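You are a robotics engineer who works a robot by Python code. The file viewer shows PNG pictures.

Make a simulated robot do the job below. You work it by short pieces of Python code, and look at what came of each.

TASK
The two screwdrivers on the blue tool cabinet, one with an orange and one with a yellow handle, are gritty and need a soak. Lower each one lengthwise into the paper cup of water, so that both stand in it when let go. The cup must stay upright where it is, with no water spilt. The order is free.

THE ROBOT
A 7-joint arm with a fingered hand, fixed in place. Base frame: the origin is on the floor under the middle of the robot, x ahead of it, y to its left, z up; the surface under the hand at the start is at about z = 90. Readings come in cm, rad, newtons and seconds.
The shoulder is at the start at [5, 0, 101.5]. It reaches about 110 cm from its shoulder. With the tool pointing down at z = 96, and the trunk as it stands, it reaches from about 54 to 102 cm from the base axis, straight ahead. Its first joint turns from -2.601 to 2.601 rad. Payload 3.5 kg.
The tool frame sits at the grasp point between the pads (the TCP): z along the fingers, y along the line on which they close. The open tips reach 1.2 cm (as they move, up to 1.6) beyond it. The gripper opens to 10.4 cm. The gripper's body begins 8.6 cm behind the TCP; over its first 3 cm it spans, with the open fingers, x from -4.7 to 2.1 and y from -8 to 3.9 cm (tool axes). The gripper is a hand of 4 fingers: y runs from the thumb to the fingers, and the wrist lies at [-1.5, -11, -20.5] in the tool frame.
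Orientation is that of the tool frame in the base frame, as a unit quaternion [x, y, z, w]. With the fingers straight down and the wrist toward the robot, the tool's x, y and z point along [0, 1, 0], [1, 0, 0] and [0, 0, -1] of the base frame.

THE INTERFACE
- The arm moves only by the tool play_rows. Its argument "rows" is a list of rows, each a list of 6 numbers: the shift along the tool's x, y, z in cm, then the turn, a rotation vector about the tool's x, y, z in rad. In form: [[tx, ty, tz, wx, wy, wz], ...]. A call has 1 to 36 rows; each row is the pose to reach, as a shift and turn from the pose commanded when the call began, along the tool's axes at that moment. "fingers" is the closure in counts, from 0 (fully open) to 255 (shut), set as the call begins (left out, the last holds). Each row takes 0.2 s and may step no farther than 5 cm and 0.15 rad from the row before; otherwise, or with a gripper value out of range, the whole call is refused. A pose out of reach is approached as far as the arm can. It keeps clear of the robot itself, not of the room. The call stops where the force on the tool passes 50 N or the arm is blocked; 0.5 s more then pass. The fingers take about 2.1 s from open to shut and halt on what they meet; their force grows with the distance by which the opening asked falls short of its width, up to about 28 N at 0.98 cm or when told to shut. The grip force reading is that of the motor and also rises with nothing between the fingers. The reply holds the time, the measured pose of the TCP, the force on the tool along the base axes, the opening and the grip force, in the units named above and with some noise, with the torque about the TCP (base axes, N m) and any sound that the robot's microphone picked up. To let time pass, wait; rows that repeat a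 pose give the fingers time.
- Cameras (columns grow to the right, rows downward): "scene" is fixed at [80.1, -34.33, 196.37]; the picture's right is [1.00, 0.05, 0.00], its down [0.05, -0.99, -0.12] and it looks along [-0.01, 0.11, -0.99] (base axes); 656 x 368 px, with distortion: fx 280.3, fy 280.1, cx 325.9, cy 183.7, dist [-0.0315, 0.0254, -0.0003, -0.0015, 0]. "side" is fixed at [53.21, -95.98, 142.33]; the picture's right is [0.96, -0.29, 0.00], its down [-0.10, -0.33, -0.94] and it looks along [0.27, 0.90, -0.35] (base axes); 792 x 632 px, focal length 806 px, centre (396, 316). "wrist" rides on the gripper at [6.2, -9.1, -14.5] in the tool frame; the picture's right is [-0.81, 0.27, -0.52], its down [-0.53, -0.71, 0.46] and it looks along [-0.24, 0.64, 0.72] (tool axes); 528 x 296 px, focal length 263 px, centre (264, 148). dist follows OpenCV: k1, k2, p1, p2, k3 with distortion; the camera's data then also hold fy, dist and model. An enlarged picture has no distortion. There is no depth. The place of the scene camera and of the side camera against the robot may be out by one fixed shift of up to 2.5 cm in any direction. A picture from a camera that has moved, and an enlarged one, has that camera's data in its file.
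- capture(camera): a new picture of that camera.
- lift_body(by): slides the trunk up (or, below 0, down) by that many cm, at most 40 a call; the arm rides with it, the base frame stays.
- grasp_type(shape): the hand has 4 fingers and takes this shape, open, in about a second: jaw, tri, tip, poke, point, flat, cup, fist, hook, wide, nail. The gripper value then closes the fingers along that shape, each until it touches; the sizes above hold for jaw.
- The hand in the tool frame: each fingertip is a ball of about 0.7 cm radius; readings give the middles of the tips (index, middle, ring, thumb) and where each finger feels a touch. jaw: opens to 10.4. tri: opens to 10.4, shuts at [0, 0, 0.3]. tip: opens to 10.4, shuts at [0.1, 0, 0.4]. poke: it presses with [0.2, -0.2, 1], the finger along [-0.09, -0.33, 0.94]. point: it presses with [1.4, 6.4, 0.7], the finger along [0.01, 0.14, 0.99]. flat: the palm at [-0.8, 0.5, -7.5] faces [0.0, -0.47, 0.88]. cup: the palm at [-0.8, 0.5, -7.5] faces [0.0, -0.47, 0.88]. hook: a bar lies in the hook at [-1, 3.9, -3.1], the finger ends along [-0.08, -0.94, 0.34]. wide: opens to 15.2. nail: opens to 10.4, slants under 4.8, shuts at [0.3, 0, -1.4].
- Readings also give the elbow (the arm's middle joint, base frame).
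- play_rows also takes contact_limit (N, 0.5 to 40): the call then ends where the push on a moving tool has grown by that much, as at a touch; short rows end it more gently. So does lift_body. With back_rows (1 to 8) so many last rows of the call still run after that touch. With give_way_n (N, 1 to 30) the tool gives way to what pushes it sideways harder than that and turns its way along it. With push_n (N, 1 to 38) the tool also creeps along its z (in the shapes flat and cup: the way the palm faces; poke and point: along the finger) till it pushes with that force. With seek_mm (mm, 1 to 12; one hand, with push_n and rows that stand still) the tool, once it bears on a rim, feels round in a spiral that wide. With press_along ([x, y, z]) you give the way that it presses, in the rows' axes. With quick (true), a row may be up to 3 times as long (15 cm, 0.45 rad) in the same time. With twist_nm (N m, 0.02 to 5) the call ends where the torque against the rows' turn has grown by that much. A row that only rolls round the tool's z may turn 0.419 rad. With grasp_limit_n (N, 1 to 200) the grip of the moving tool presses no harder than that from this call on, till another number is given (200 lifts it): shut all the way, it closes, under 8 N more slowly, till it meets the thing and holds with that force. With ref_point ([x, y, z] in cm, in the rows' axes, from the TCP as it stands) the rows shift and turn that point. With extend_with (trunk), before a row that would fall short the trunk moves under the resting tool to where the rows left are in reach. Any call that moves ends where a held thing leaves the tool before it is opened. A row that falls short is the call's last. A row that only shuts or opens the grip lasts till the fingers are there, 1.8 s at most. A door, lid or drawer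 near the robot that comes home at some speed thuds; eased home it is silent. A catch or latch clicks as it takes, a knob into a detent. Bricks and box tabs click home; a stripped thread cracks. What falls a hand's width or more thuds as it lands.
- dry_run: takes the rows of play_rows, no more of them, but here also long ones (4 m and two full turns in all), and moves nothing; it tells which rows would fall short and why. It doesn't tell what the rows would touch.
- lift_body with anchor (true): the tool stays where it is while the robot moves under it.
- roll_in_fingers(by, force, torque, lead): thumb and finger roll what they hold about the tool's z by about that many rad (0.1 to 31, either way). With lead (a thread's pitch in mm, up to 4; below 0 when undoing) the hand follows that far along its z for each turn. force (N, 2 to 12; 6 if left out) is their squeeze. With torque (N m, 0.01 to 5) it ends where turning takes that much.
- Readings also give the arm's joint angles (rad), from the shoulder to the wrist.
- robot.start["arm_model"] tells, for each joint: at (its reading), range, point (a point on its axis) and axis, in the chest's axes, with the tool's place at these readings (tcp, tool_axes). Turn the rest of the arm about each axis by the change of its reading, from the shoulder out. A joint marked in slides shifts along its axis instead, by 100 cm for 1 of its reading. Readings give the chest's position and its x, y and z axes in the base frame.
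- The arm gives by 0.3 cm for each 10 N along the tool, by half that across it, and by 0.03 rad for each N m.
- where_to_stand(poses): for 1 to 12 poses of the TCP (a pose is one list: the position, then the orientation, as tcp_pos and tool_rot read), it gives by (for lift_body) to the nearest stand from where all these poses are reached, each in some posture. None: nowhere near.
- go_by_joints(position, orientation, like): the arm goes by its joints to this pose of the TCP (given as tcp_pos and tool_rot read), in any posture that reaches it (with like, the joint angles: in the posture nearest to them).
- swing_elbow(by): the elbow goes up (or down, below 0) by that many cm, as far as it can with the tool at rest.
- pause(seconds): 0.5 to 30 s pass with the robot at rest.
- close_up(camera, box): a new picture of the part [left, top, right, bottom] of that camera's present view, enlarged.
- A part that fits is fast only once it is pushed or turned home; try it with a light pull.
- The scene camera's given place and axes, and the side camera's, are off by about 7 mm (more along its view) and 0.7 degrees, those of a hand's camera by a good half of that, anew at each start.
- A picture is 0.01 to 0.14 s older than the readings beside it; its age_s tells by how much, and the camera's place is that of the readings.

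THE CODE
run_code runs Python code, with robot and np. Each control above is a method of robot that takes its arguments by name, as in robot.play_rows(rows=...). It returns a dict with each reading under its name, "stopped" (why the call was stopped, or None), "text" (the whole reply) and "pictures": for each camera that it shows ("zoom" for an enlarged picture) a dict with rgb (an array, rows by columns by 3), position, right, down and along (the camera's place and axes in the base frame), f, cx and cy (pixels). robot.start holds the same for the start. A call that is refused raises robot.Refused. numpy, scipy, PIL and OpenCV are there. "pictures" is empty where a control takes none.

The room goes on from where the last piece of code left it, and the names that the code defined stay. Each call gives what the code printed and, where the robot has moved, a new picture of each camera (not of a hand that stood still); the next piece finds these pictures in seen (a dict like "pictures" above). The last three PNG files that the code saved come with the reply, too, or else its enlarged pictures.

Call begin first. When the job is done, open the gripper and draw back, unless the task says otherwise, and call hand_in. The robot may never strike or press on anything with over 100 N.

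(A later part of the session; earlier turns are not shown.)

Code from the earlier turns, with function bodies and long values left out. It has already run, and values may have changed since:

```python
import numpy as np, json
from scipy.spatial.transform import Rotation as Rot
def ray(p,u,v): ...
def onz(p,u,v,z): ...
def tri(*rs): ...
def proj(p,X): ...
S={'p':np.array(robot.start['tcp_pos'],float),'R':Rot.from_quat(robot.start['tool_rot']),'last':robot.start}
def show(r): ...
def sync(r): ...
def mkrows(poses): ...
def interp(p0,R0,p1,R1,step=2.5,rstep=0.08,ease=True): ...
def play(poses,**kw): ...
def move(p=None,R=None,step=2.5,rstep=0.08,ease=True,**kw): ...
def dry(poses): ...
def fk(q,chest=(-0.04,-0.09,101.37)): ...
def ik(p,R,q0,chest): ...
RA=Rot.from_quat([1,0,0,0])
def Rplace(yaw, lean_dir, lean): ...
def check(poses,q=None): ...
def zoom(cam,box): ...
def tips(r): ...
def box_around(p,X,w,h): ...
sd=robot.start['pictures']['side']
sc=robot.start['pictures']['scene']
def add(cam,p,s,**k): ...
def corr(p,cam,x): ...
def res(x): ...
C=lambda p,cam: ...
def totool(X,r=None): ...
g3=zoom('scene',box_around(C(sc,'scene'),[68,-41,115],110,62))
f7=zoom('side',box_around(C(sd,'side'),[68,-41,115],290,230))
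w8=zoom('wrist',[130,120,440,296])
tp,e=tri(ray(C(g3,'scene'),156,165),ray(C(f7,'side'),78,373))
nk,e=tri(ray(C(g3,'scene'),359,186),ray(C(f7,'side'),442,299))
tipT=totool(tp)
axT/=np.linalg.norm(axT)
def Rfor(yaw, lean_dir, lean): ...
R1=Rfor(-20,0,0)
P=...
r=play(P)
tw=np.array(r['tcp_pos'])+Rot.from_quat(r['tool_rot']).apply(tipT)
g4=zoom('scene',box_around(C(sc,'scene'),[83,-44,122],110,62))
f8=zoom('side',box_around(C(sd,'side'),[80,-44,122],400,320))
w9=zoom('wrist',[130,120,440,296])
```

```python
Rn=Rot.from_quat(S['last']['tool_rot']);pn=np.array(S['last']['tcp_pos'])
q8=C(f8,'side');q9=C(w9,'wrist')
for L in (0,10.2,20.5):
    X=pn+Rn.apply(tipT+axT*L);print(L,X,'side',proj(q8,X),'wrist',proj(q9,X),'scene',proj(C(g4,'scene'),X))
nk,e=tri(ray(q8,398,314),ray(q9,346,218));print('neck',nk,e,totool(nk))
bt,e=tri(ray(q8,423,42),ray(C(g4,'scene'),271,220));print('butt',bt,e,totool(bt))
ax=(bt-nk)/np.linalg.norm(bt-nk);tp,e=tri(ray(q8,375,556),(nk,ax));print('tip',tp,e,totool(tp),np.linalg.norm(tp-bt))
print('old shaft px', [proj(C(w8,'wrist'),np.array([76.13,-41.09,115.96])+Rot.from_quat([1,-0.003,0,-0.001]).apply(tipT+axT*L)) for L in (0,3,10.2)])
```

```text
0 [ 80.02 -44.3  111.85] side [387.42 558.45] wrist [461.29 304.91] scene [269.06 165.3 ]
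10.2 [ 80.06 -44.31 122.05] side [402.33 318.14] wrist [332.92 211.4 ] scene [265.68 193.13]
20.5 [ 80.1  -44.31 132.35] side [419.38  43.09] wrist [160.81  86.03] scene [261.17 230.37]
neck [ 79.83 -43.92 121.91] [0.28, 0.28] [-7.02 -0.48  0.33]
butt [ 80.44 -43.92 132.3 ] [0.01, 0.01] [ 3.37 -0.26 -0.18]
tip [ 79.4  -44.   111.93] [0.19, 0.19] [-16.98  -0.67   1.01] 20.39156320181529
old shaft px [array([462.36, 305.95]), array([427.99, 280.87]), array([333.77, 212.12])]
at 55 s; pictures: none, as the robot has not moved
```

```python
tipT=np.array([-17.0,-0.6,1.05]);buttT=np.array([3.4,-0.15,-0.05]);axT=(buttT-tipT)/np.linalg.norm(buttT-tipT)
CUP=np.array([91.1,-46.9]);ZR=107.07
def tip_pose(tip,R): return np.array(tip,float)-R.apply(tipT),R
def tip_now(): 
    r=S['last'];return np.array(r['tcp_pos'])+Rot.from_quat(r['tool_rot']).apply(tipT)
def tip_move(tip,R,step=1.0,rstep=0.05,ease=True,**kw):
    t0=S['p']+S['R'].apply(tipT)
    P=[tip_pose(t,RR) for t,RR in interp(t0,S['R'],np.array(tip,float),R,step,rstep,ease)]
    return play(P,**kw)
R1=Rfor(-20,0,0)
r=tip_move([90.9,-46.6,111],R1,step=1.2)
r=tip_move([90.9,-46.6,108],R1,step=0.6);show(r);print(tip_now())
g5=zoom('scene',box_around(C(sc,'scene'),[91,-46.6,118],110,62))
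f9=zoom('side',[440,130,792,520])
w10=zoom('wrist',[130,120,440,296])
print(proj(C(f9,'side'),tip_now()),proj(C(f9,'side'),[*CUP,ZR]))
```

```text
{'stopped': None, 't': 59.4, 'tcp_pos': [90.88, -46.86, 125.03], 'tool_rot': [0.717, -0.121, 0.674, 0.128], 'ft_force': [-0.1, 0.0, -0.5], 'moment': [-0.01, 0.03, -0.01], 'finger_gap': 2.41, 'grasp_force': 17.6, 'joint angles': [0.398, 1.712, 0.185, 0.185, 1.827, 0.627, -0.342]}
[ 91.02 -46.64 107.99]
[551.32 517.66] [553.48 535.72]
at 59 s; pictures: scene, wrist, side, 065_zoom.png, 066_zoom.png, 067_zoom.png
```

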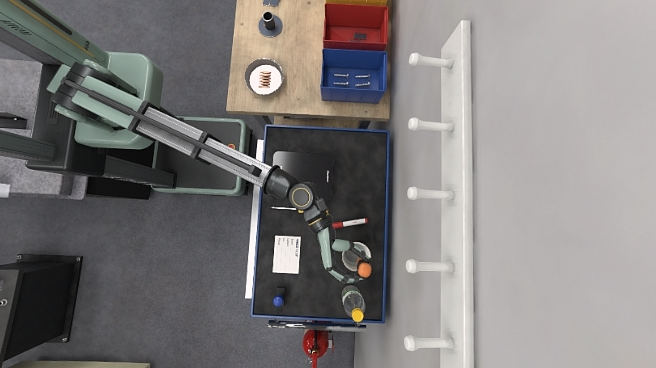

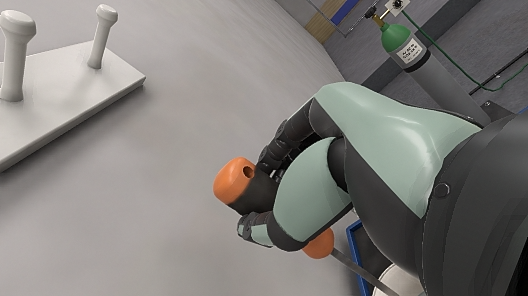

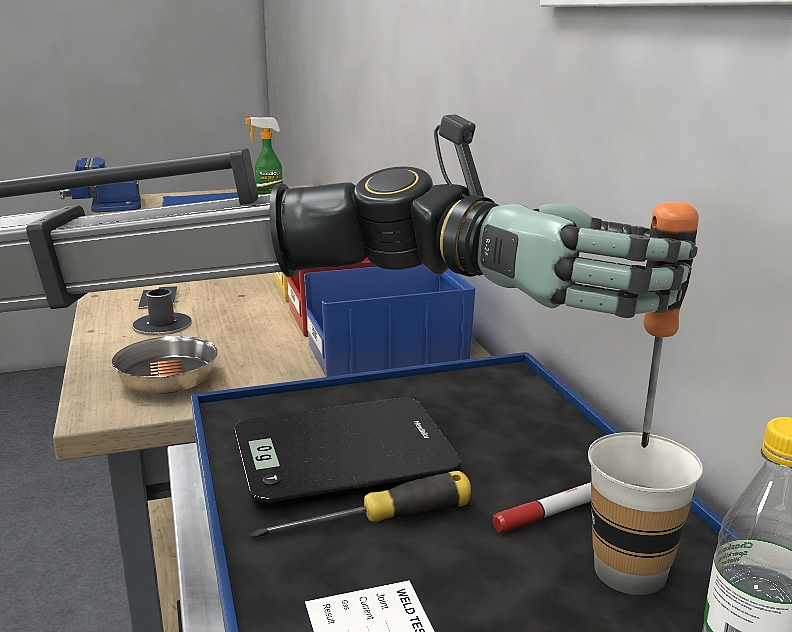

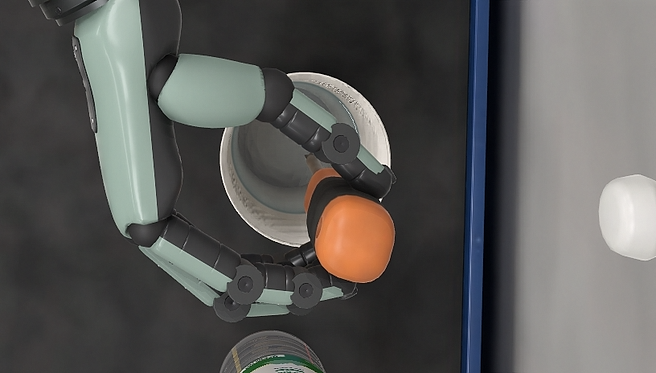

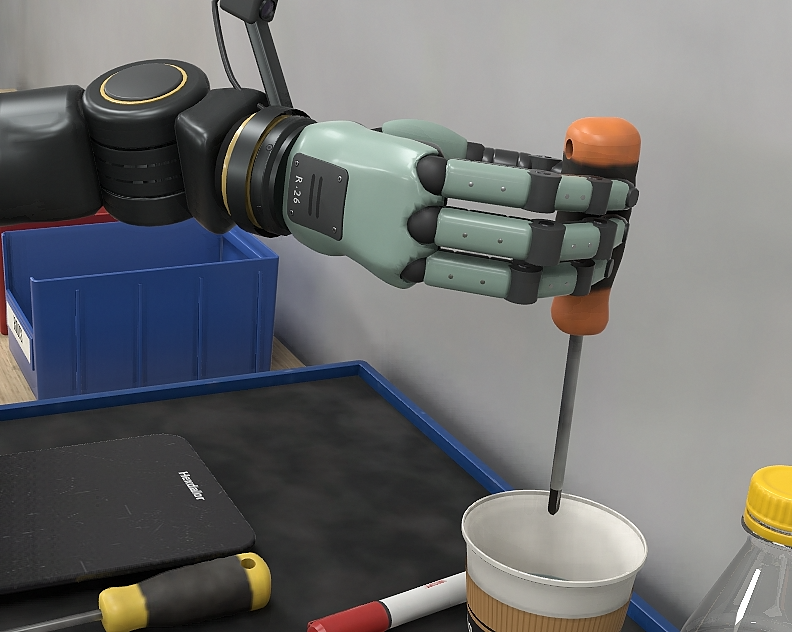

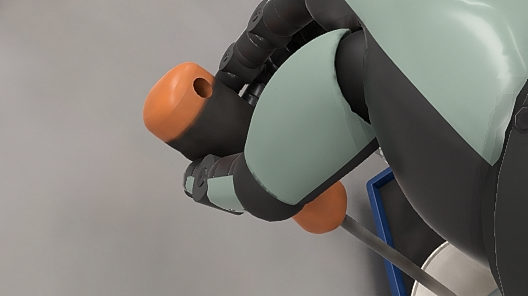

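```python
az=np.radians(20);dO=np.array([np.cos(az),np.sin(az)]);lO=np.array([-dO[1],dO[0]])
tO=CUP-0.6*dO+0.6*lO;print(tO)
r=tip_move([*tO,98.6],R1,step=0.4,contact_limit=3);show(r);print(tip_now())
g6=zoom('scene',box_around(C(sc,'scene'),[91,-46.6,110],110,62))
f10=zoom('side',[480,280,792,620])
```

```text
[ 90.33 -46.54]
{'stopped': None, 't': 66.0, 'tcp_pos': [90.16, -46.8, 115.64], 'tool_rot': [0.717, -0.121, 0.674, 0.128], 'ft_force': [-0.2, -0.3, -1.1], 'moment': [0.01, 0.02, -0.01], 'finger_gap': 2.46, 'grasp_force': 17.7, 'joint angles': [0.398, 1.59, 0.178, 0.178, 1.656, 0.604, -0.134]}
[ 90.3  -46.58  98.6 ]
at 66 s; pictures: scene, wrist, side, 070_zoom.png, 071_zoom.png
```

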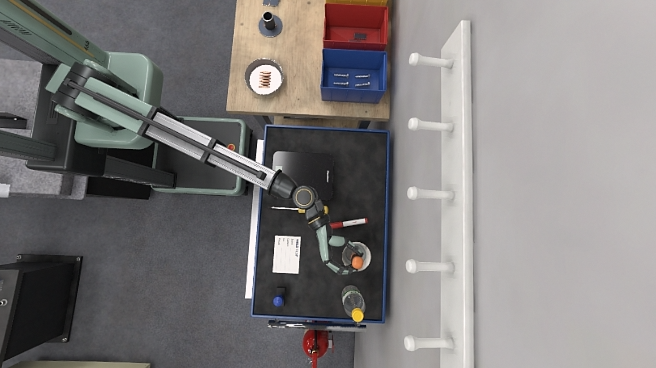

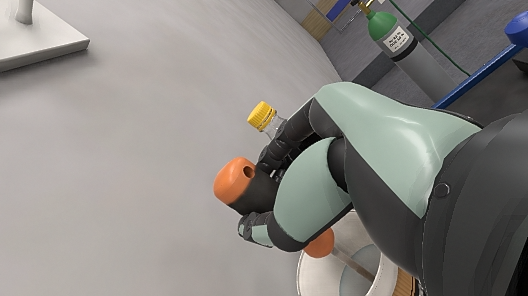

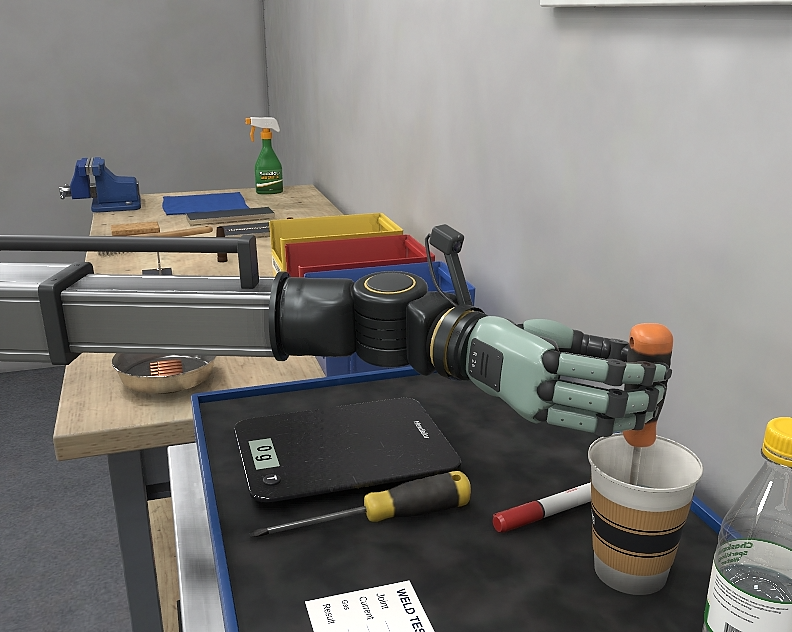

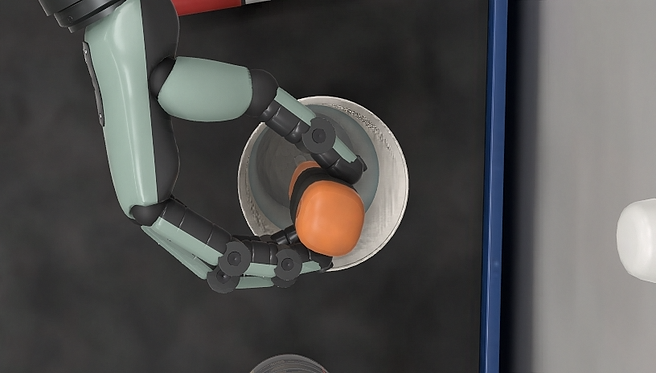

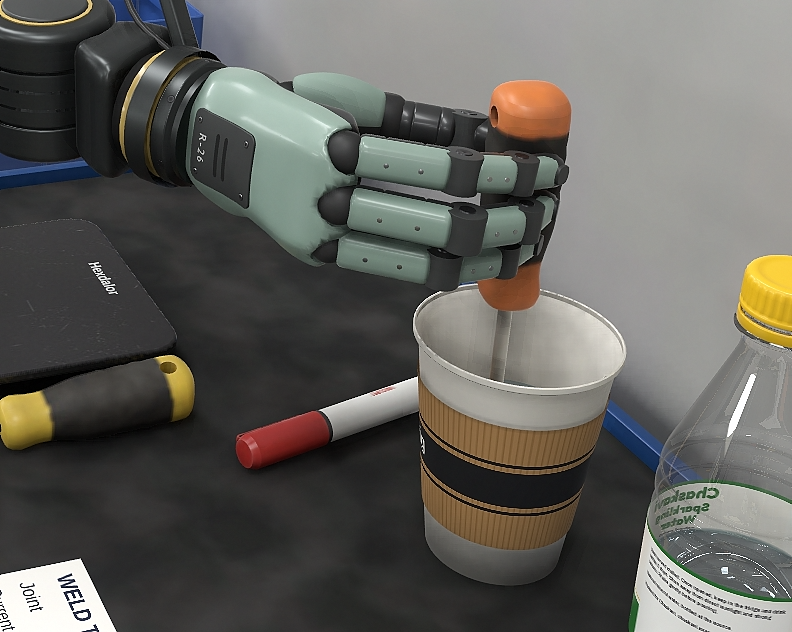

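```python
R2=Rfor(-20,20,12)
r=tip_move([*tO,98.2],R2,rstep=0.03);show(r);print(tip_now())
r=robot.pause(seconds=1.0);print(r['text'].split('\n')[3:6])
r=tip_move([*tO,95.9],R2,step=0.08,ease=False,contact_limit=1.8);show(r);print(tip_now())
r=robot.pause(seconds=1.0);S['last']=r;print(r['text'].split('\n')[3:6],tip_now())
g7=zoom('scene',box_around(C(sc,'scene'),[91,-46.6,110],110,62))
f11=zoom('side',[480,280,792,620])
w11=zoom('wrist',[200,150,460,296])
```

```text
{'stopped': None, 't': 68.5, 'tcp_pos': [93.52, -45.72, 114.89], 'tool_rot': [0.774, -0.084, 0.605, 0.165], 'ft_force': [0.0, -0.6, -0.9], 'moment': [-0.02, -0.01, -0.01], 'finger_gap': 2.44, 'grasp_force': 18.3, 'joint angles': [0.368, 1.604, 0.192, 0.192, 1.742, 0.654, -0.414]}
[ 90.37 -46.72  98.17]
['ft_force: [-1.2, 0.2, -1.3]', 'mean force: [-0.09, -0.34, -0.52]', 'moment: [0.02, 0.01, 0.0]']
STOP/short stopped in row 24: the force on the tool changed by as much as was asked; the commanded pose now lies on the row's line, as far along as the tool got 0.61
t: 74.8
tcp_pos: [93.5, -45.69, 113.2]
tool_rot: [0.775, -0.083, 0.604, 0.166]
ft_force: [0.4, -0.1, -0.1]
moment: [0.0, 0.0, 0.05]
finger_gap: 2.32
grasp_force: 17.9
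shape: jaw
fingertips: [[0.49, 1.87, 0.47], [-1.12, 1.85, 0.4], [-2.74, 1.8, -0.03], [0.09, -2.3, 0.29]]
touch: [[0.7, 1.44, 0.3], [-1.08, 1.38, 0.29], [-2.65, 1.33, 0.01], [0.14, -1.8, 0.41]]
joint angles: [0.367, 1.583, 0.192, 0.192, 1.714, 0.651, -0.379]
elbow: [68.62, -24.4, 114.35]
joints allow a turn about the tool's z of: [1.222, -4.189]
trunk travel left (down, up): [-62.1, 8.9]
chest position: [-0.01, 0.03, 113.49]
chest axes: [[1.0, 0.0, 0.0], [0.0, 1.0, 0.0001], [0.0, -0.0001, 1.0]]
stopped in row 24: the force on the tool changed by as much as was asked; the commanded pose now lies on the row's line, as far along as the tool got
{'stopped': "stopped in row 24: the force on the tool changed by as much as was asked; the commanded pose now lies on the row's line, as far along as the tool got", 't': 74.8, 'tcp_pos': [93.5, -45.69, 113.2], 'tool_rot': [0.775, -0.083, 0.604, 0.166], 'ft_force': [0.4, -0.1, -0.1], 'moment': [0.0, 0.0, 0.05], 'finger_gap': 2.32, 'grasp_force': 17.9, 'joint angles': [0.367, 1.583, 0.192, 0.192, 1.714, 0.651, -0.379]}
[ 90.29 -46.73  96.49]
['ft_force: [-0.6, 0.5, -0.5]', 'mean force: [0.2, -0.14, -0.52]', 'moment: [-0.02, -0.01, -0.02]'] [ 90.3  -46.73  96.49]
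at 76 s; pictures: scene, wrist, side, 077_zoom.png, 078_zoom.png, 079_zoom.png
```

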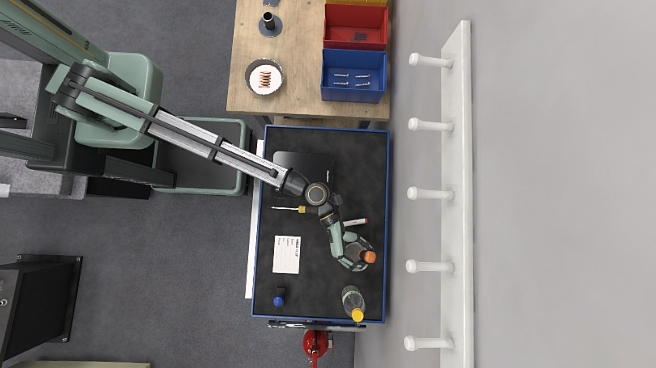

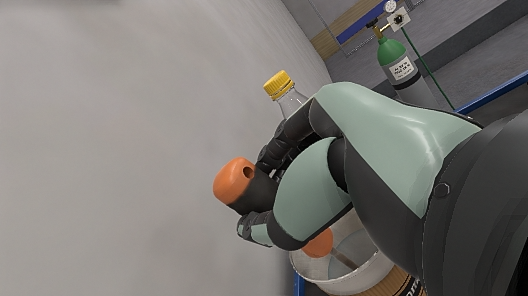

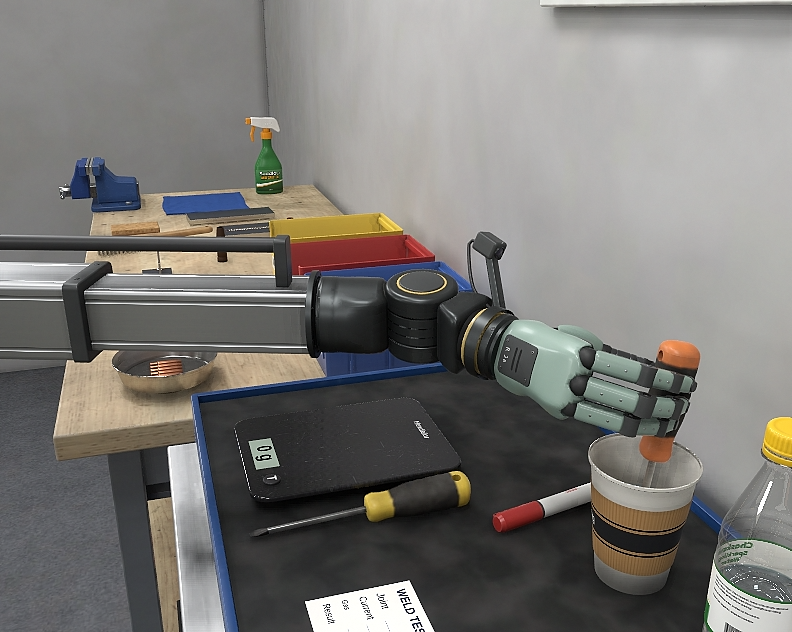

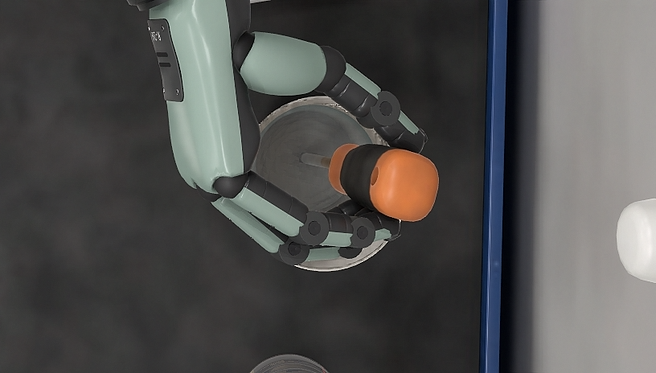

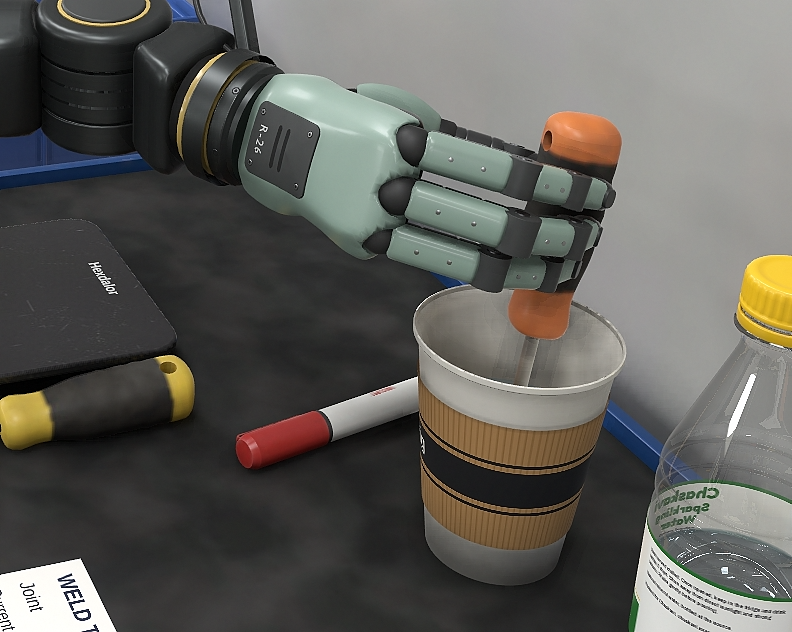

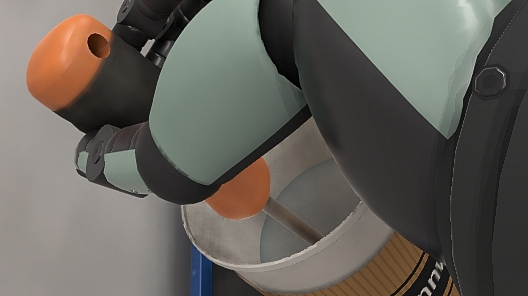

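```python
R3=Rfor(-20,20,18)
r=tip_move([90.33,-46.6,96.55],R3,step=0.1,rstep=0.012,ease=False);show(r);print(tip_now())
r=robot.pause(seconds=1.0);S['last']=r;print(r['text'].split('\n')[3:6],tip_now())
g8=zoom('scene',box_around(C(sc,'scene'),[91,-46.6,110],110,62))
f12=zoom('side',[560,320,760,520])
w12=zoom('wrist',[230,190,420,296])
```

```text
{'stopped': None, 't': 78.2, 'tcp_pos': [95.05, -44.99, 112.83], 'tool_rot': [0.801, -0.062, 0.568, 0.178], 'ft_force': [1.0, -1.2, 0.7], 'moment': [-0.06, 0.01, 0.05], 'finger_gap': 2.32, 'grasp_force': 18.1, 'joint angles': [0.354, 1.59, 0.199, 0.199, 1.763, 0.665, -0.518]}
[ 90.27 -46.56  96.55]
['ft_force: [-0.3, -0.1, -1.2]', 'mean force: [-0.28, -0.59, -0.75]', 'moment: [-0.02, 0.01, -0.01]'] [ 90.23 -46.58  96.58]
at 79 s; pictures: scene, wrist, side, 083_zoom.png, 084_zoom.png, 085_zoom.png
```

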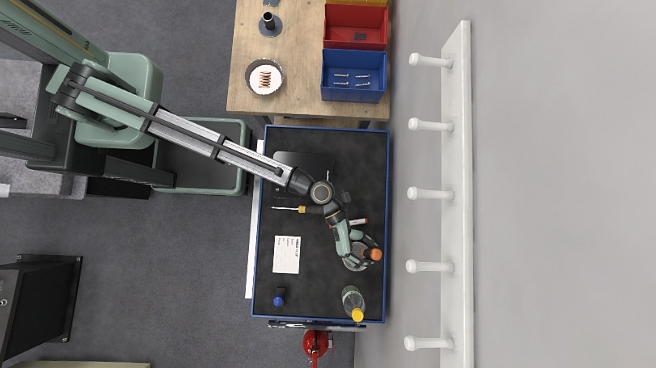

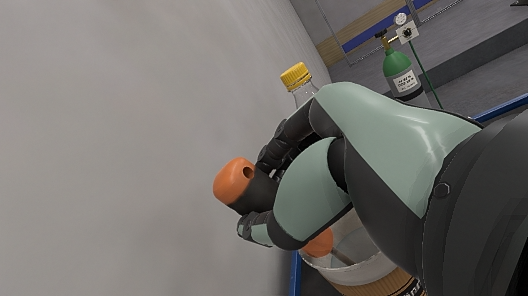

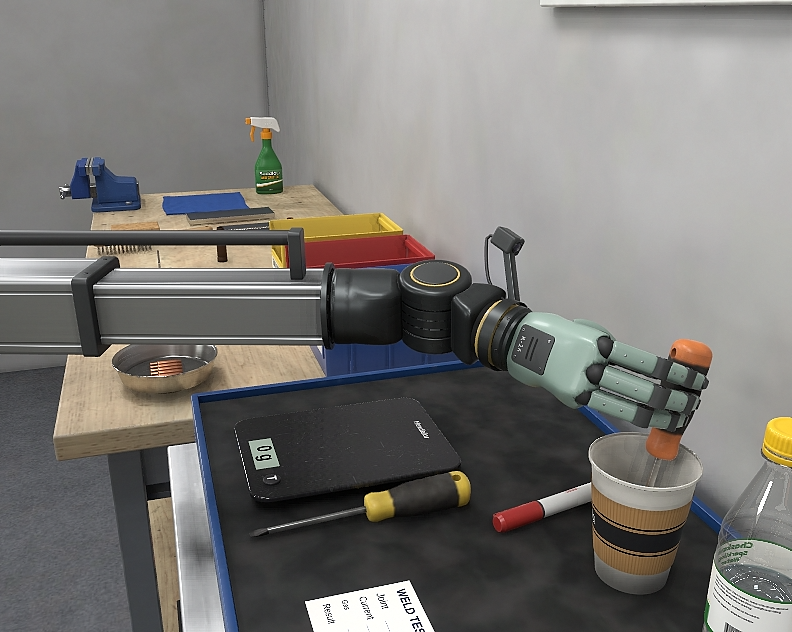

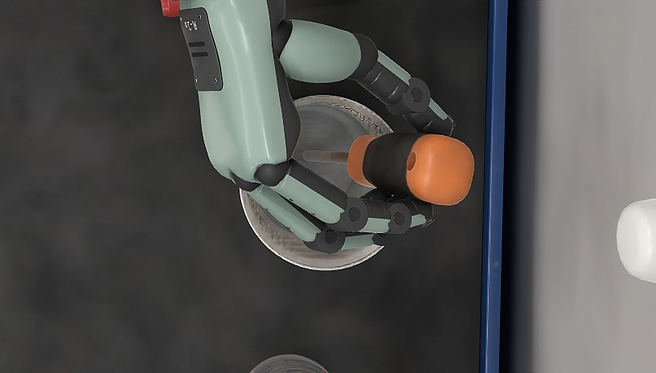

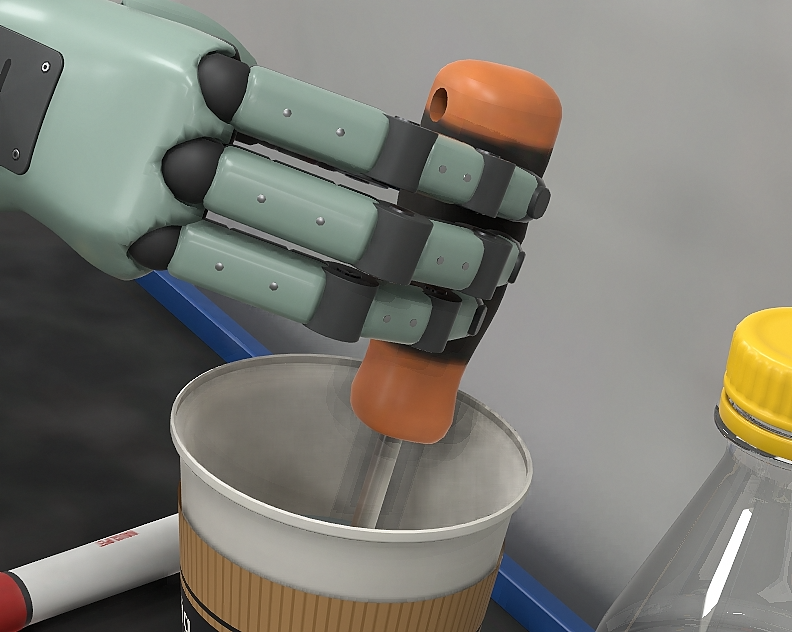

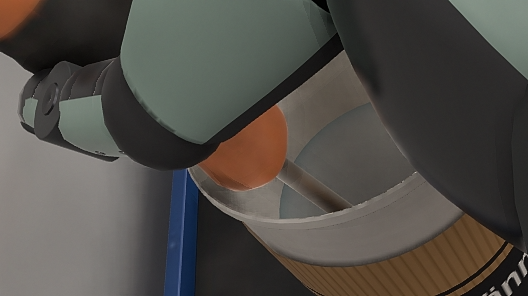

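```python
r=tip_move([90.3,-46.62,96.38],R3,step=0.08,ease=False);show(r);print(tip_now())
for fcount in (198,186,174,160):
    r=play([(S['p'],S['R'])]*3,fingers=fcount);print(fcount,r['finger_gap'],r['grasp_force'],r.get('touch'),r['ft_force'],[l for l in r['text'].split('\n') if 'sound' in l or 'heard' in l])
r=robot.pause(seconds=1.0);S['last']=r;print(r['text'])
g9=zoom('scene',box_around(C(sc,'scene'),[91,-46.6,110],110,62))
f13=zoom('side',[530,320,792,610])
```

```text
{'stopped': None, 't': 79.9, 'tcp_pos': [95.09, -44.99, 112.94], 'tool_rot': [0.801, -0.062, 0.569, 0.178], 'ft_force': [0.3, 0.4, 2.2], 'moment': [-0.02, 0.01, -0.01], 'finger_gap': 2.32, 'grasp_force': 18.0, 'joint angles': [0.354, 1.588, 0.197, 0.197, 1.759, 0.667, -0.515]}
[ 90.33 -46.56  96.65]
198 2.63 8.4 [[0.61, 1.41, 0.36], [-1.1, 1.4, 0.33], [-2.56, 1.25, -0.09], [0.13, -1.78, 0.43]] [-0.1, 1.2, 0.9] []
186 2.84 0.0 [None, None, None, [-0.01, -1.77, 0.42]] [0.0, 0.5, 0.7] []
174 3.26 0.1 None [-0.8, 0.3, -0.5] []
160 3.69 0.1 None [1.2, 0.9, -0.8] []
t: 84.9
tcp_pos: [95.11, -45.07, 112.67]
tool_rot: [0.801, -0.063, 0.569, 0.177]
ft_force: [0.1, 0.0, 1.1]
mean force: [0.1, 0.2, -0.12]
moment: [-0.01, 0.01, 0.01]
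finger_gap: 3.69
grasp_force: 0.1
shape: jaw
fingertips: [[0.6, 2.64, 0.4], [-1.11, 2.7, 0.37], [-2.72, 2.62, -0.05], [0.0, -2.71, 0.33]]
joint angles: [0.354, 1.587, 0.197, 0.197, 1.759, 0.667, -0.513]
elbow: [69.89, -23.92, 114.87]
trunk travel left (down, up): [-62.1, 8.9]
chest position: [-0.01, 0.03, 113.49]
chest axes: [[1.0, 0.0, 0.0001], [0.0, 1.0, 0.0001], [-0.0001, -0.0001, 1.0]]
at 85 s; pictures: scene, wrist, side, 093_zoom.png, 094_zoom.png
```

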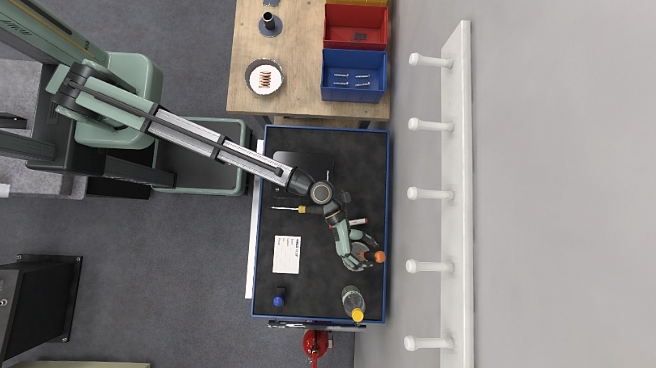

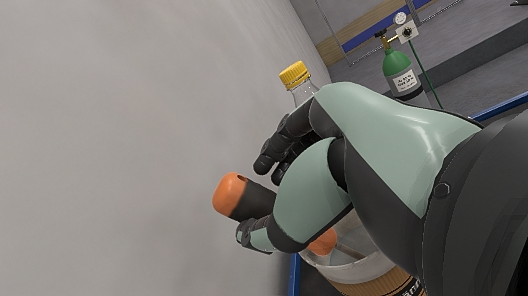

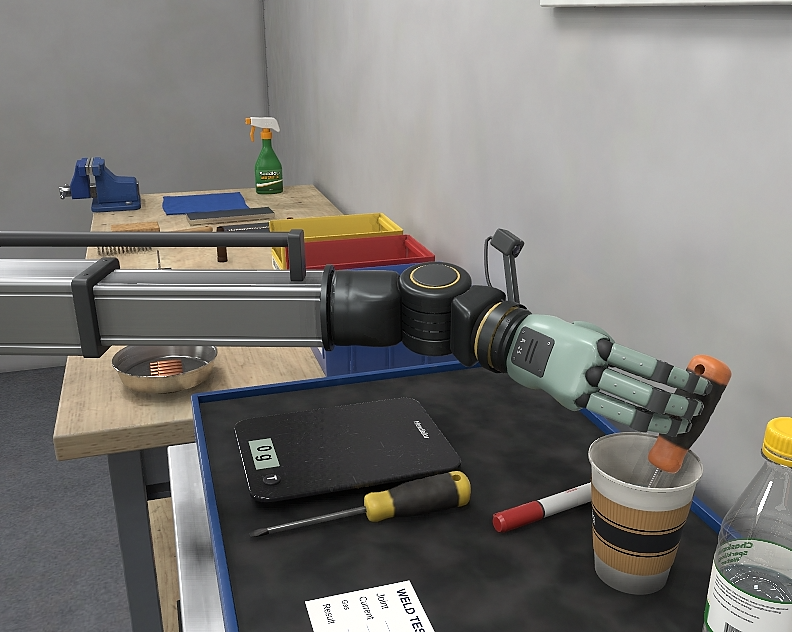

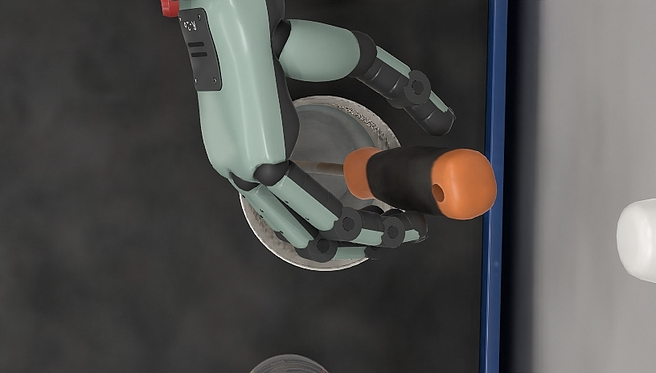

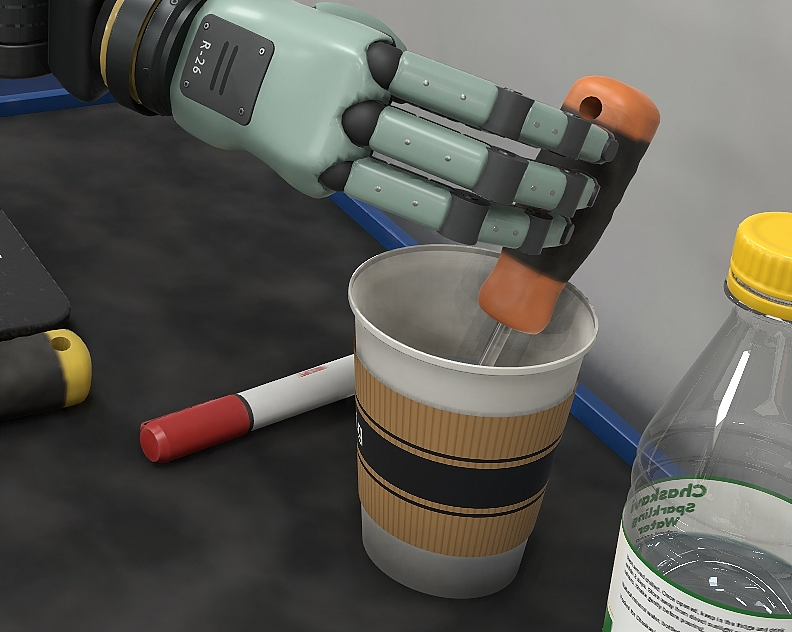

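```python
r=play([(S['p'],S['R'])]*3,fingers=135);print(r['finger_gap'],r.get('touch'))
zt=S['R'].apply([0,0,1]);print(zt)
r=move(S['p']-6*zt+[0,0,1.0],step=0.6,contact_limit=3);show(r)
r=move([80,-38,120],step=1.5);show(r)
g10=zoom('scene',box_around(C(sc,'scene'),[91,-46.6,110],110,62))
f14=zoom('side',[530,320,792,610])
```

```text
4.69 None
[ 0.89 -0.36 -0.29]
{'stopped': None, 't': 89.4, 'tcp_pos': [89.72, -42.89, 115.35], 'tool_rot': [0.801, -0.063, 0.569, 0.177], 'ft_force': [-0.2, 0.6, 0.3], 'moment': [-0.01, 0.02, -0.03], 'finger_gap': 4.69, 'grasp_force': 0.1, 'joint angles': [0.351, 1.625, 0.171, 0.171, 1.805, 0.677, -0.571]}
{'stopped': None, 't': 92.2, 'tcp_pos': [79.98, -38.07, 120.07], 'tool_rot': [0.801, -0.063, 0.569, 0.177], 'ft_force': [-0.1, -0.2, 0.3], 'moment': [-0.04, -0.03, -0.01], 'finger_gap': 4.69, 'grasp_force': 0.2, 'joint angles': [0.333, 1.707, 0.119, 0.119, 1.89, 0.717, -0.686]}
at 92 s; pictures: scene, wrist, side, 099_zoom.png, 100_zoom.png
```

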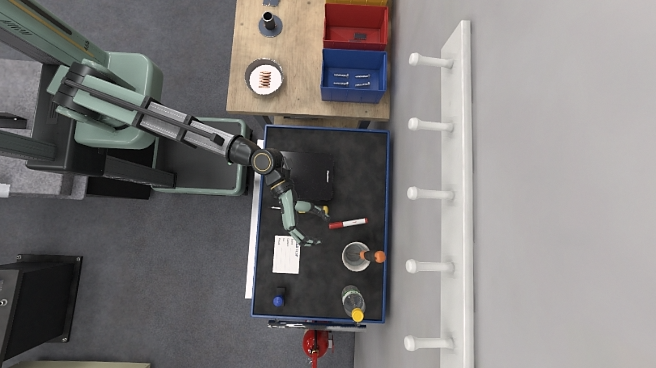

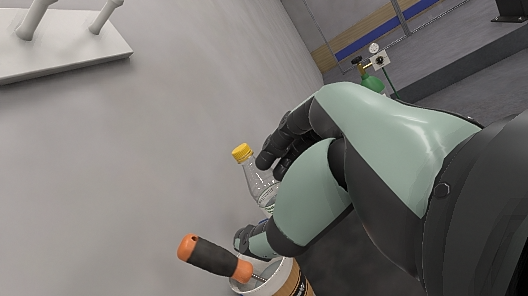

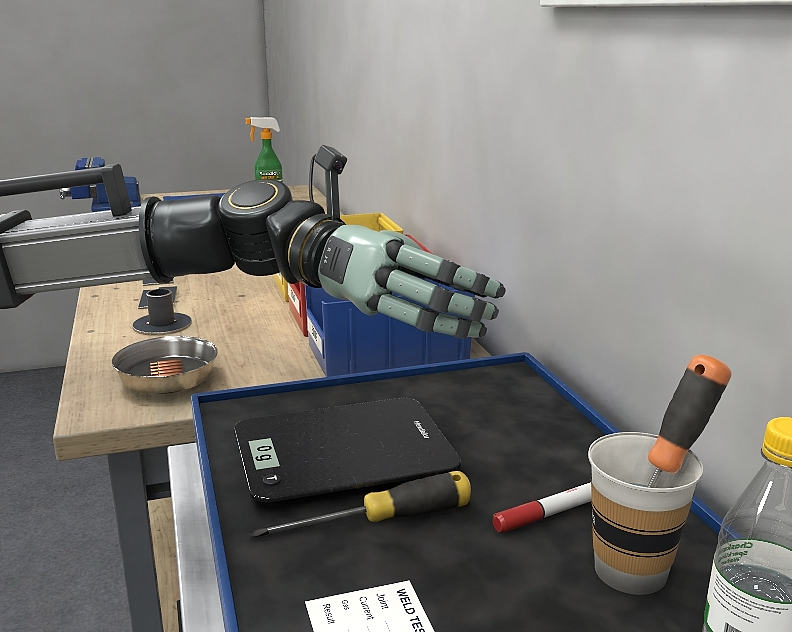

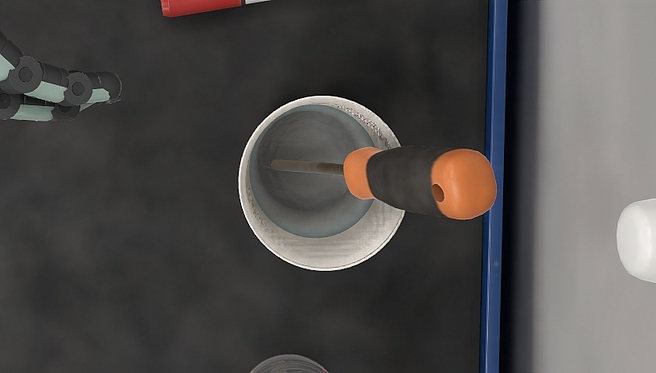

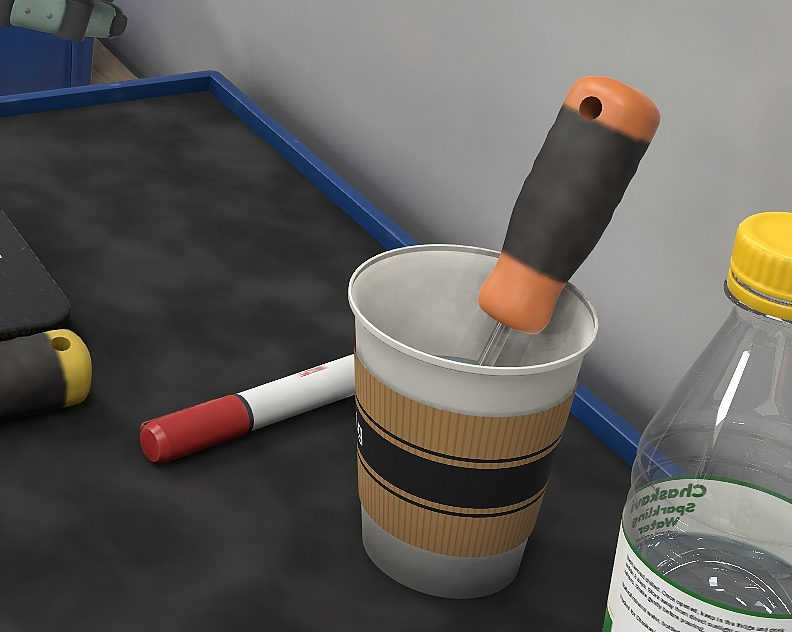

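```python
qg=C(g10,'scene');qf=C(f14,'side')
o_nk,e=tri(ray(qg,346,169),ray(qf,503,322));print('o neck',o_nk,e)
o_bt,e=tri(ray(qg,470,184),ray(qf,620,88));print('o butt',o_bt,e)
o_tp=onz(qg,271,164,96.5);print('o tip',o_tp,'lean',np.degrees(np.arccos((o_bt-o_tp)[2]/np.linalg.norm(o_bt-o_tp))))
print('rim now',onz(qg,238,183,ZR),onz(qg,323,95,ZR),onz(qg,323,271,ZR))
RY=Rot.from_euler('x',10,degrees=True)*RA
P=interp(S['p'],S['R'],np.array([77,-34,114.]),RY,1.5,0.08)+interp(np.array([77,-34,114.]),RY,np.array([78.05,-32.95,103.]),RY,1.2)
check(P)
r=play(P,fingers=158);show(r)
r=move([78.05,-32.95,101],RY,step=0.4,contact_limit=3.5);show(r);print(tips(r))
w13=zoom('wrist',[130,120,400,296])
f15=zoom('side',[350,410,530,554])
```

```text
o neck [ 92.67 -46.36 105.77] [0.29, 0.29]
o butt [ 97.37 -45.53 114.63] [0.08, 0.08]
o tip [ 89.16 -47.33  96.5 ] lean 24.883893729237336
rim now [ 86.61 -47.02 107.07] [ 90.92 -42.26 107.07] [ 91.23 -51.31 107.07]
qmin [ 0.33  1.71  0.12  0.12  1.93  0.73 -2.02] qmax [ 0.36  1.87  0.19  0.19  2.7   1.67 -0.74] maxstep [0.   0.01 0.01 0.01 0.07 0.06 0.09] wrist zmin 122.63175889058986
{'stopped': None, 't': 99.8, 'tcp_pos': [78.08, -32.86, 103.14], 'tool_rot': [0.996, 0.0, 0.002, -0.09], 'ft_force': [0.2, 0.2, 0.0], 'moment': [0.0, 0.0, 0.03], 'finger_gap': 3.89, 'grasp_force': 0.1, 'joint angles': [0.346, 1.724, 0.185, 0.185, 2.705, 1.553, -1.948]}
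{'stopped': None, 't': 101.6, 'tcp_pos': [78.22, -33.02, 101.18], 'tool_rot': [0.996, 0.0, 0.002, -0.09], 'ft_force': [0.1, 0.7, 0.1], 'moment': [0.01, -0.02, 0.03], 'finger_gap': 3.89, 'grasp_force': 0.1, 'joint angles': [0.346, 1.698, 0.183, 0.183, 2.705, 1.531, -1.937]}
[[ 78.81 -35.66 100.29]
 [ 77.12 -35.45 100.25]
 [ 75.55 -35.64 100.7 ]
 [ 78.27 -30.25 101.41]]
at 102 s; pictures: scene, wrist, side, 104_zoom.png, 105_zoom.png
```

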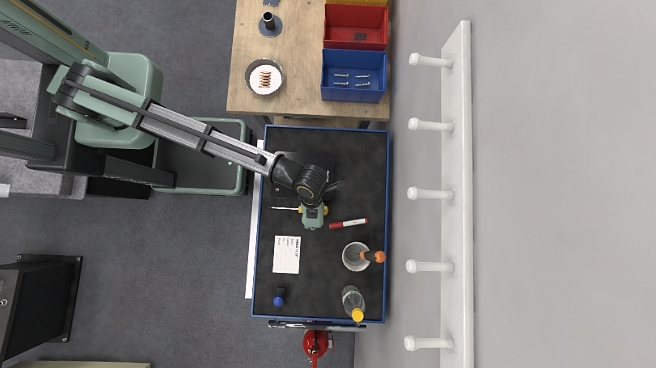

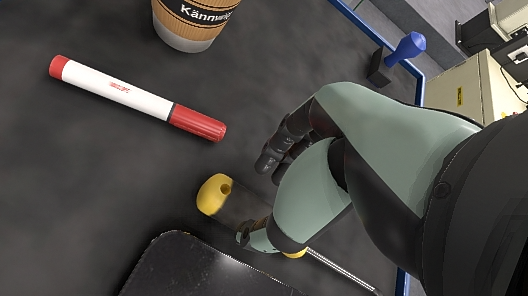

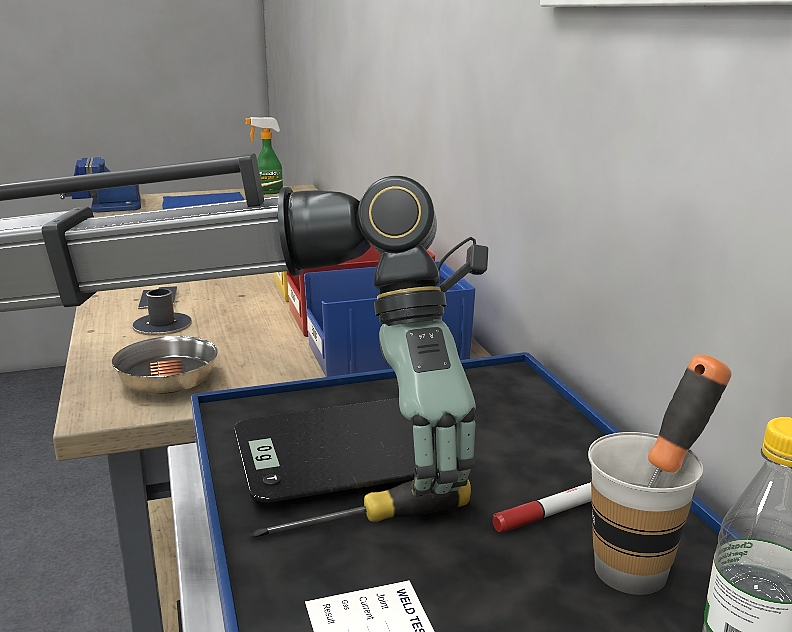

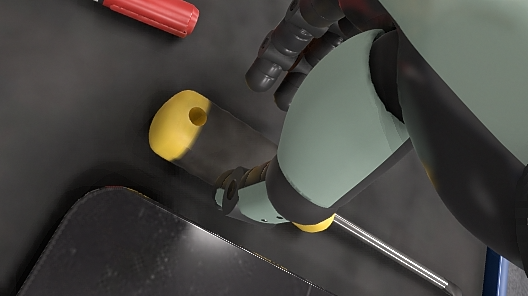

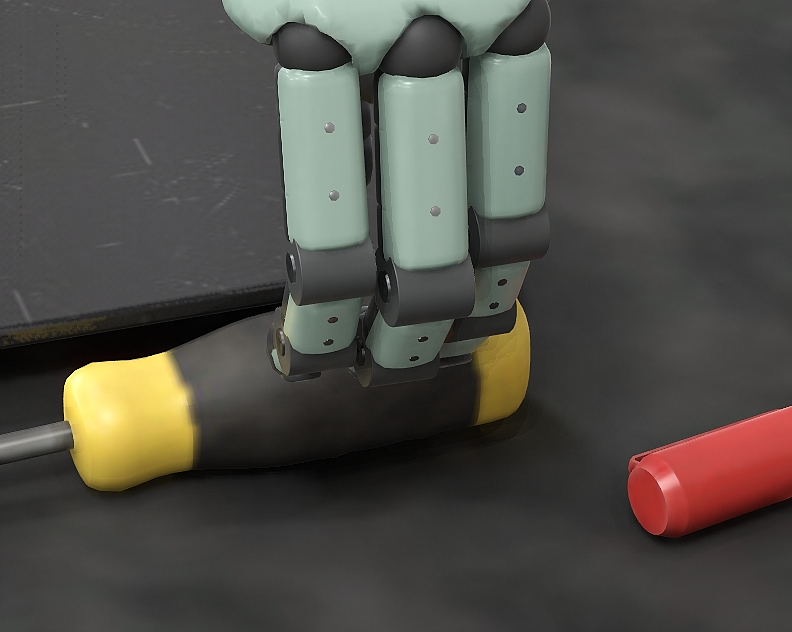

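```python
q=C(w13,'wrist');print('hole',onz(q,198,116,99.1),'scale edge',onz(q,200,228,98.1),onz(q,300,279,98.1))
r=move([78.0,-32.95,97.65],RY,step=0.2,ease=False,contact_limit=3);show(r);print(tips(r),r.get('touch'))
w14=zoom('wrist',[130,120,400,296])
f16=zoom('side',[350,420,530,564])
```

```text
hole [ 80.28 -33.06  99.1 ] scale edge [ 77.72 -29.06  98.1 ] [ 72.19 -29.06  98.1 ]
{'stopped': None, 't': 105.4, 'tcp_pos': [78.05, -33.01, 97.75], 'tool_rot': [0.996, 0.0, 0.002, -0.09], 'ft_force': [0.8, 0.2, -0.3], 'moment': [0.01, -0.02, -0.02], 'finger_gap': 3.89, 'grasp_force': 0.0, 'joint angles': [0.346, 1.655, 0.182, 0.182, 2.704, 1.492, -1.918]}
[[ 78.64 -35.65  96.86]
 [ 76.95 -35.44  96.82]
 [ 75.38 -35.63  97.27]
 [ 78.1  -30.24  97.98]] None
at 105 s; pictures: scene, wrist, side, 108_zoom.png, 109_zoom.png
```

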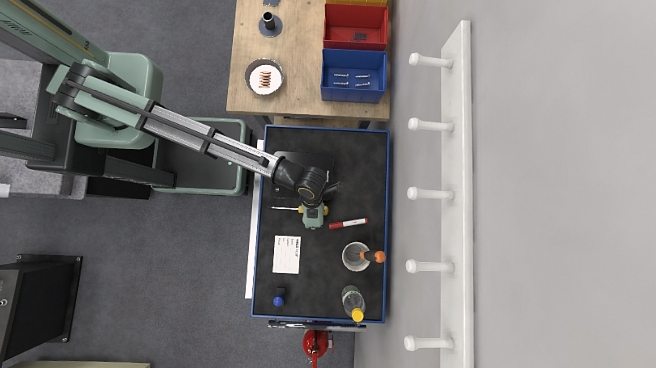

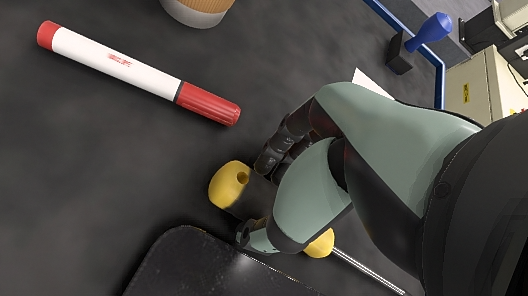

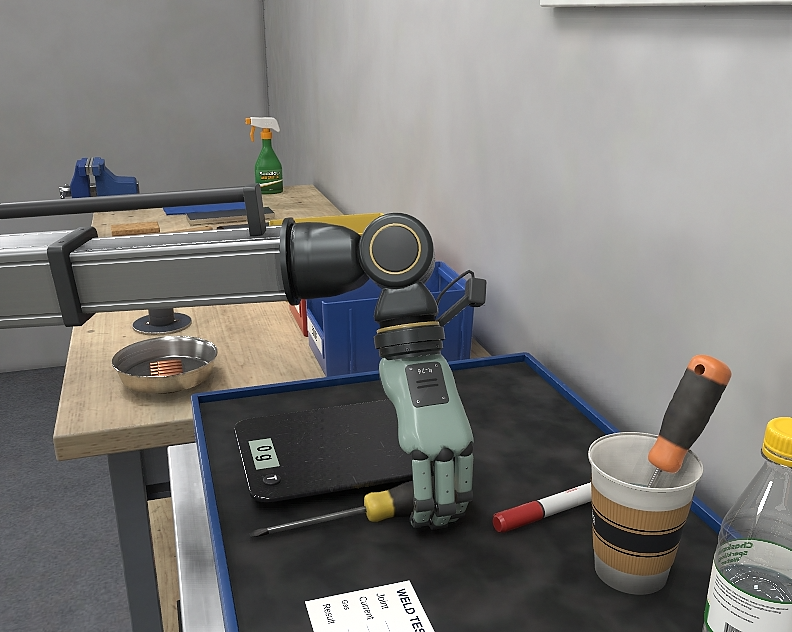

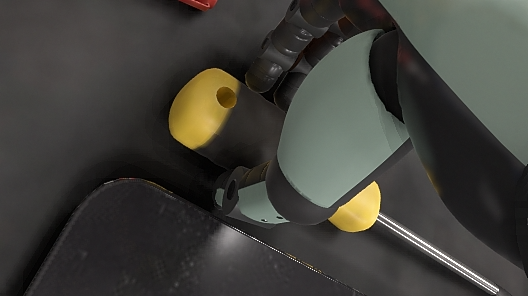

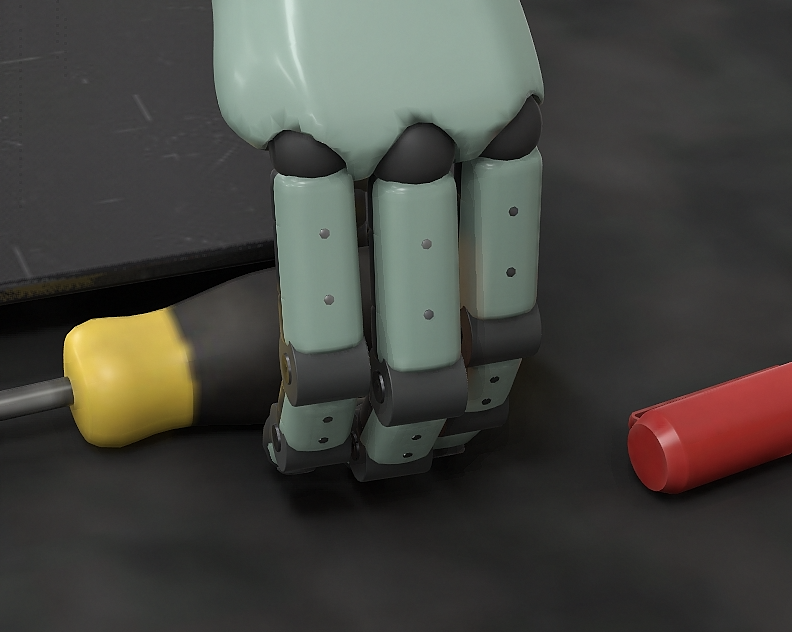

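```python
r=play([(S['p'],S['R'])]*6,fingers=255,grasp_limit_n=18);print(r['text'])
r=move(S['p']+[0,-0.6,3.5],step=0.5);print(r['text'])
w15=zoom('wrist',[130,120,440,296])
f17=zoom('side',[235,400,495,608])
```

```text
t: 107.4
tcp_pos: [78.05, -33.04, 97.73]
tool_rot: [0.996, 0.002, 0.0, -0.089]
ft_force: [-0.8, 0.1, 1.1]
mean force: [0.07, -0.07, 0.22]
moment: [0.0, 0.03, -0.02]
finger_gap: 2.56
grasp_force: 17.8
shape: jaw
fingertips: [[0.6, 2.1, 0.42], [-1.12, 1.93, 0.43], [-2.75, 1.77, 0.0], [0.13, -2.09, 0.3]]
touch: [[0.68, 1.64, 0.45], [-1.11, 1.51, 0.34], [-2.61, 1.34, -0.01], [0.11, -1.63, 0.32]]
joint angles: [0.346, 1.655, 0.182, 0.182, 2.704, 1.491, -1.918]
elbow: [67.13, -22.28, 119.06]
joints allow a turn about the tool's z of: [0.873, -0.349]
trunk travel left (down, up): [-62.1, 8.9]
chest position: [-0.02, 0.04, 113.49]
chest axes: [[1.0, 0.0, 0.0002], [0.0, 1.0, 0.0], [-0.0002, 0.0, 1.0]]
t: 110.0
tcp_pos: [77.93, -33.6, 101.1]
tool_rot: [0.996, 0.001, 0.001, -0.09]
ft_force: [-0.3, 0.3, -0.1]
moment: [0.04, -0.04, -0.03]
finger_gap: 2.49
grasp_force: 18.2
shape: jaw
fingertips: [[0.6, 2.1, 0.42], [-1.12, 1.93, 0.43], [-2.76, 1.52, -0.01], [0.0, -2.0, 0.33]]
touch: [[0.64, 1.78, 0.39], [-1.2, 1.58, 0.73], [-2.49, 1.09, 0.44], [-0.08, -1.46, 0.36]]
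joint angles: [0.354, 1.698, 0.183, 0.183, 2.707, 1.527, -1.944]
elbow: [67.08, -22.86, 122.04]
joints allow a turn about the tool's z of: [0.698, -0.349]
trunk travel left (down, up): [-62.1, 8.9]
chest position: [-0.01, 0.04, 113.49]
chest axes: [[1.0, 0.0, 0.0001], [0.0, 1.0, 0.0], [-0.0001, 0.0, 1.0]]
at 110 s; pictures: scene, wrist, side, 113_zoom.png, 114_zoom.png
```

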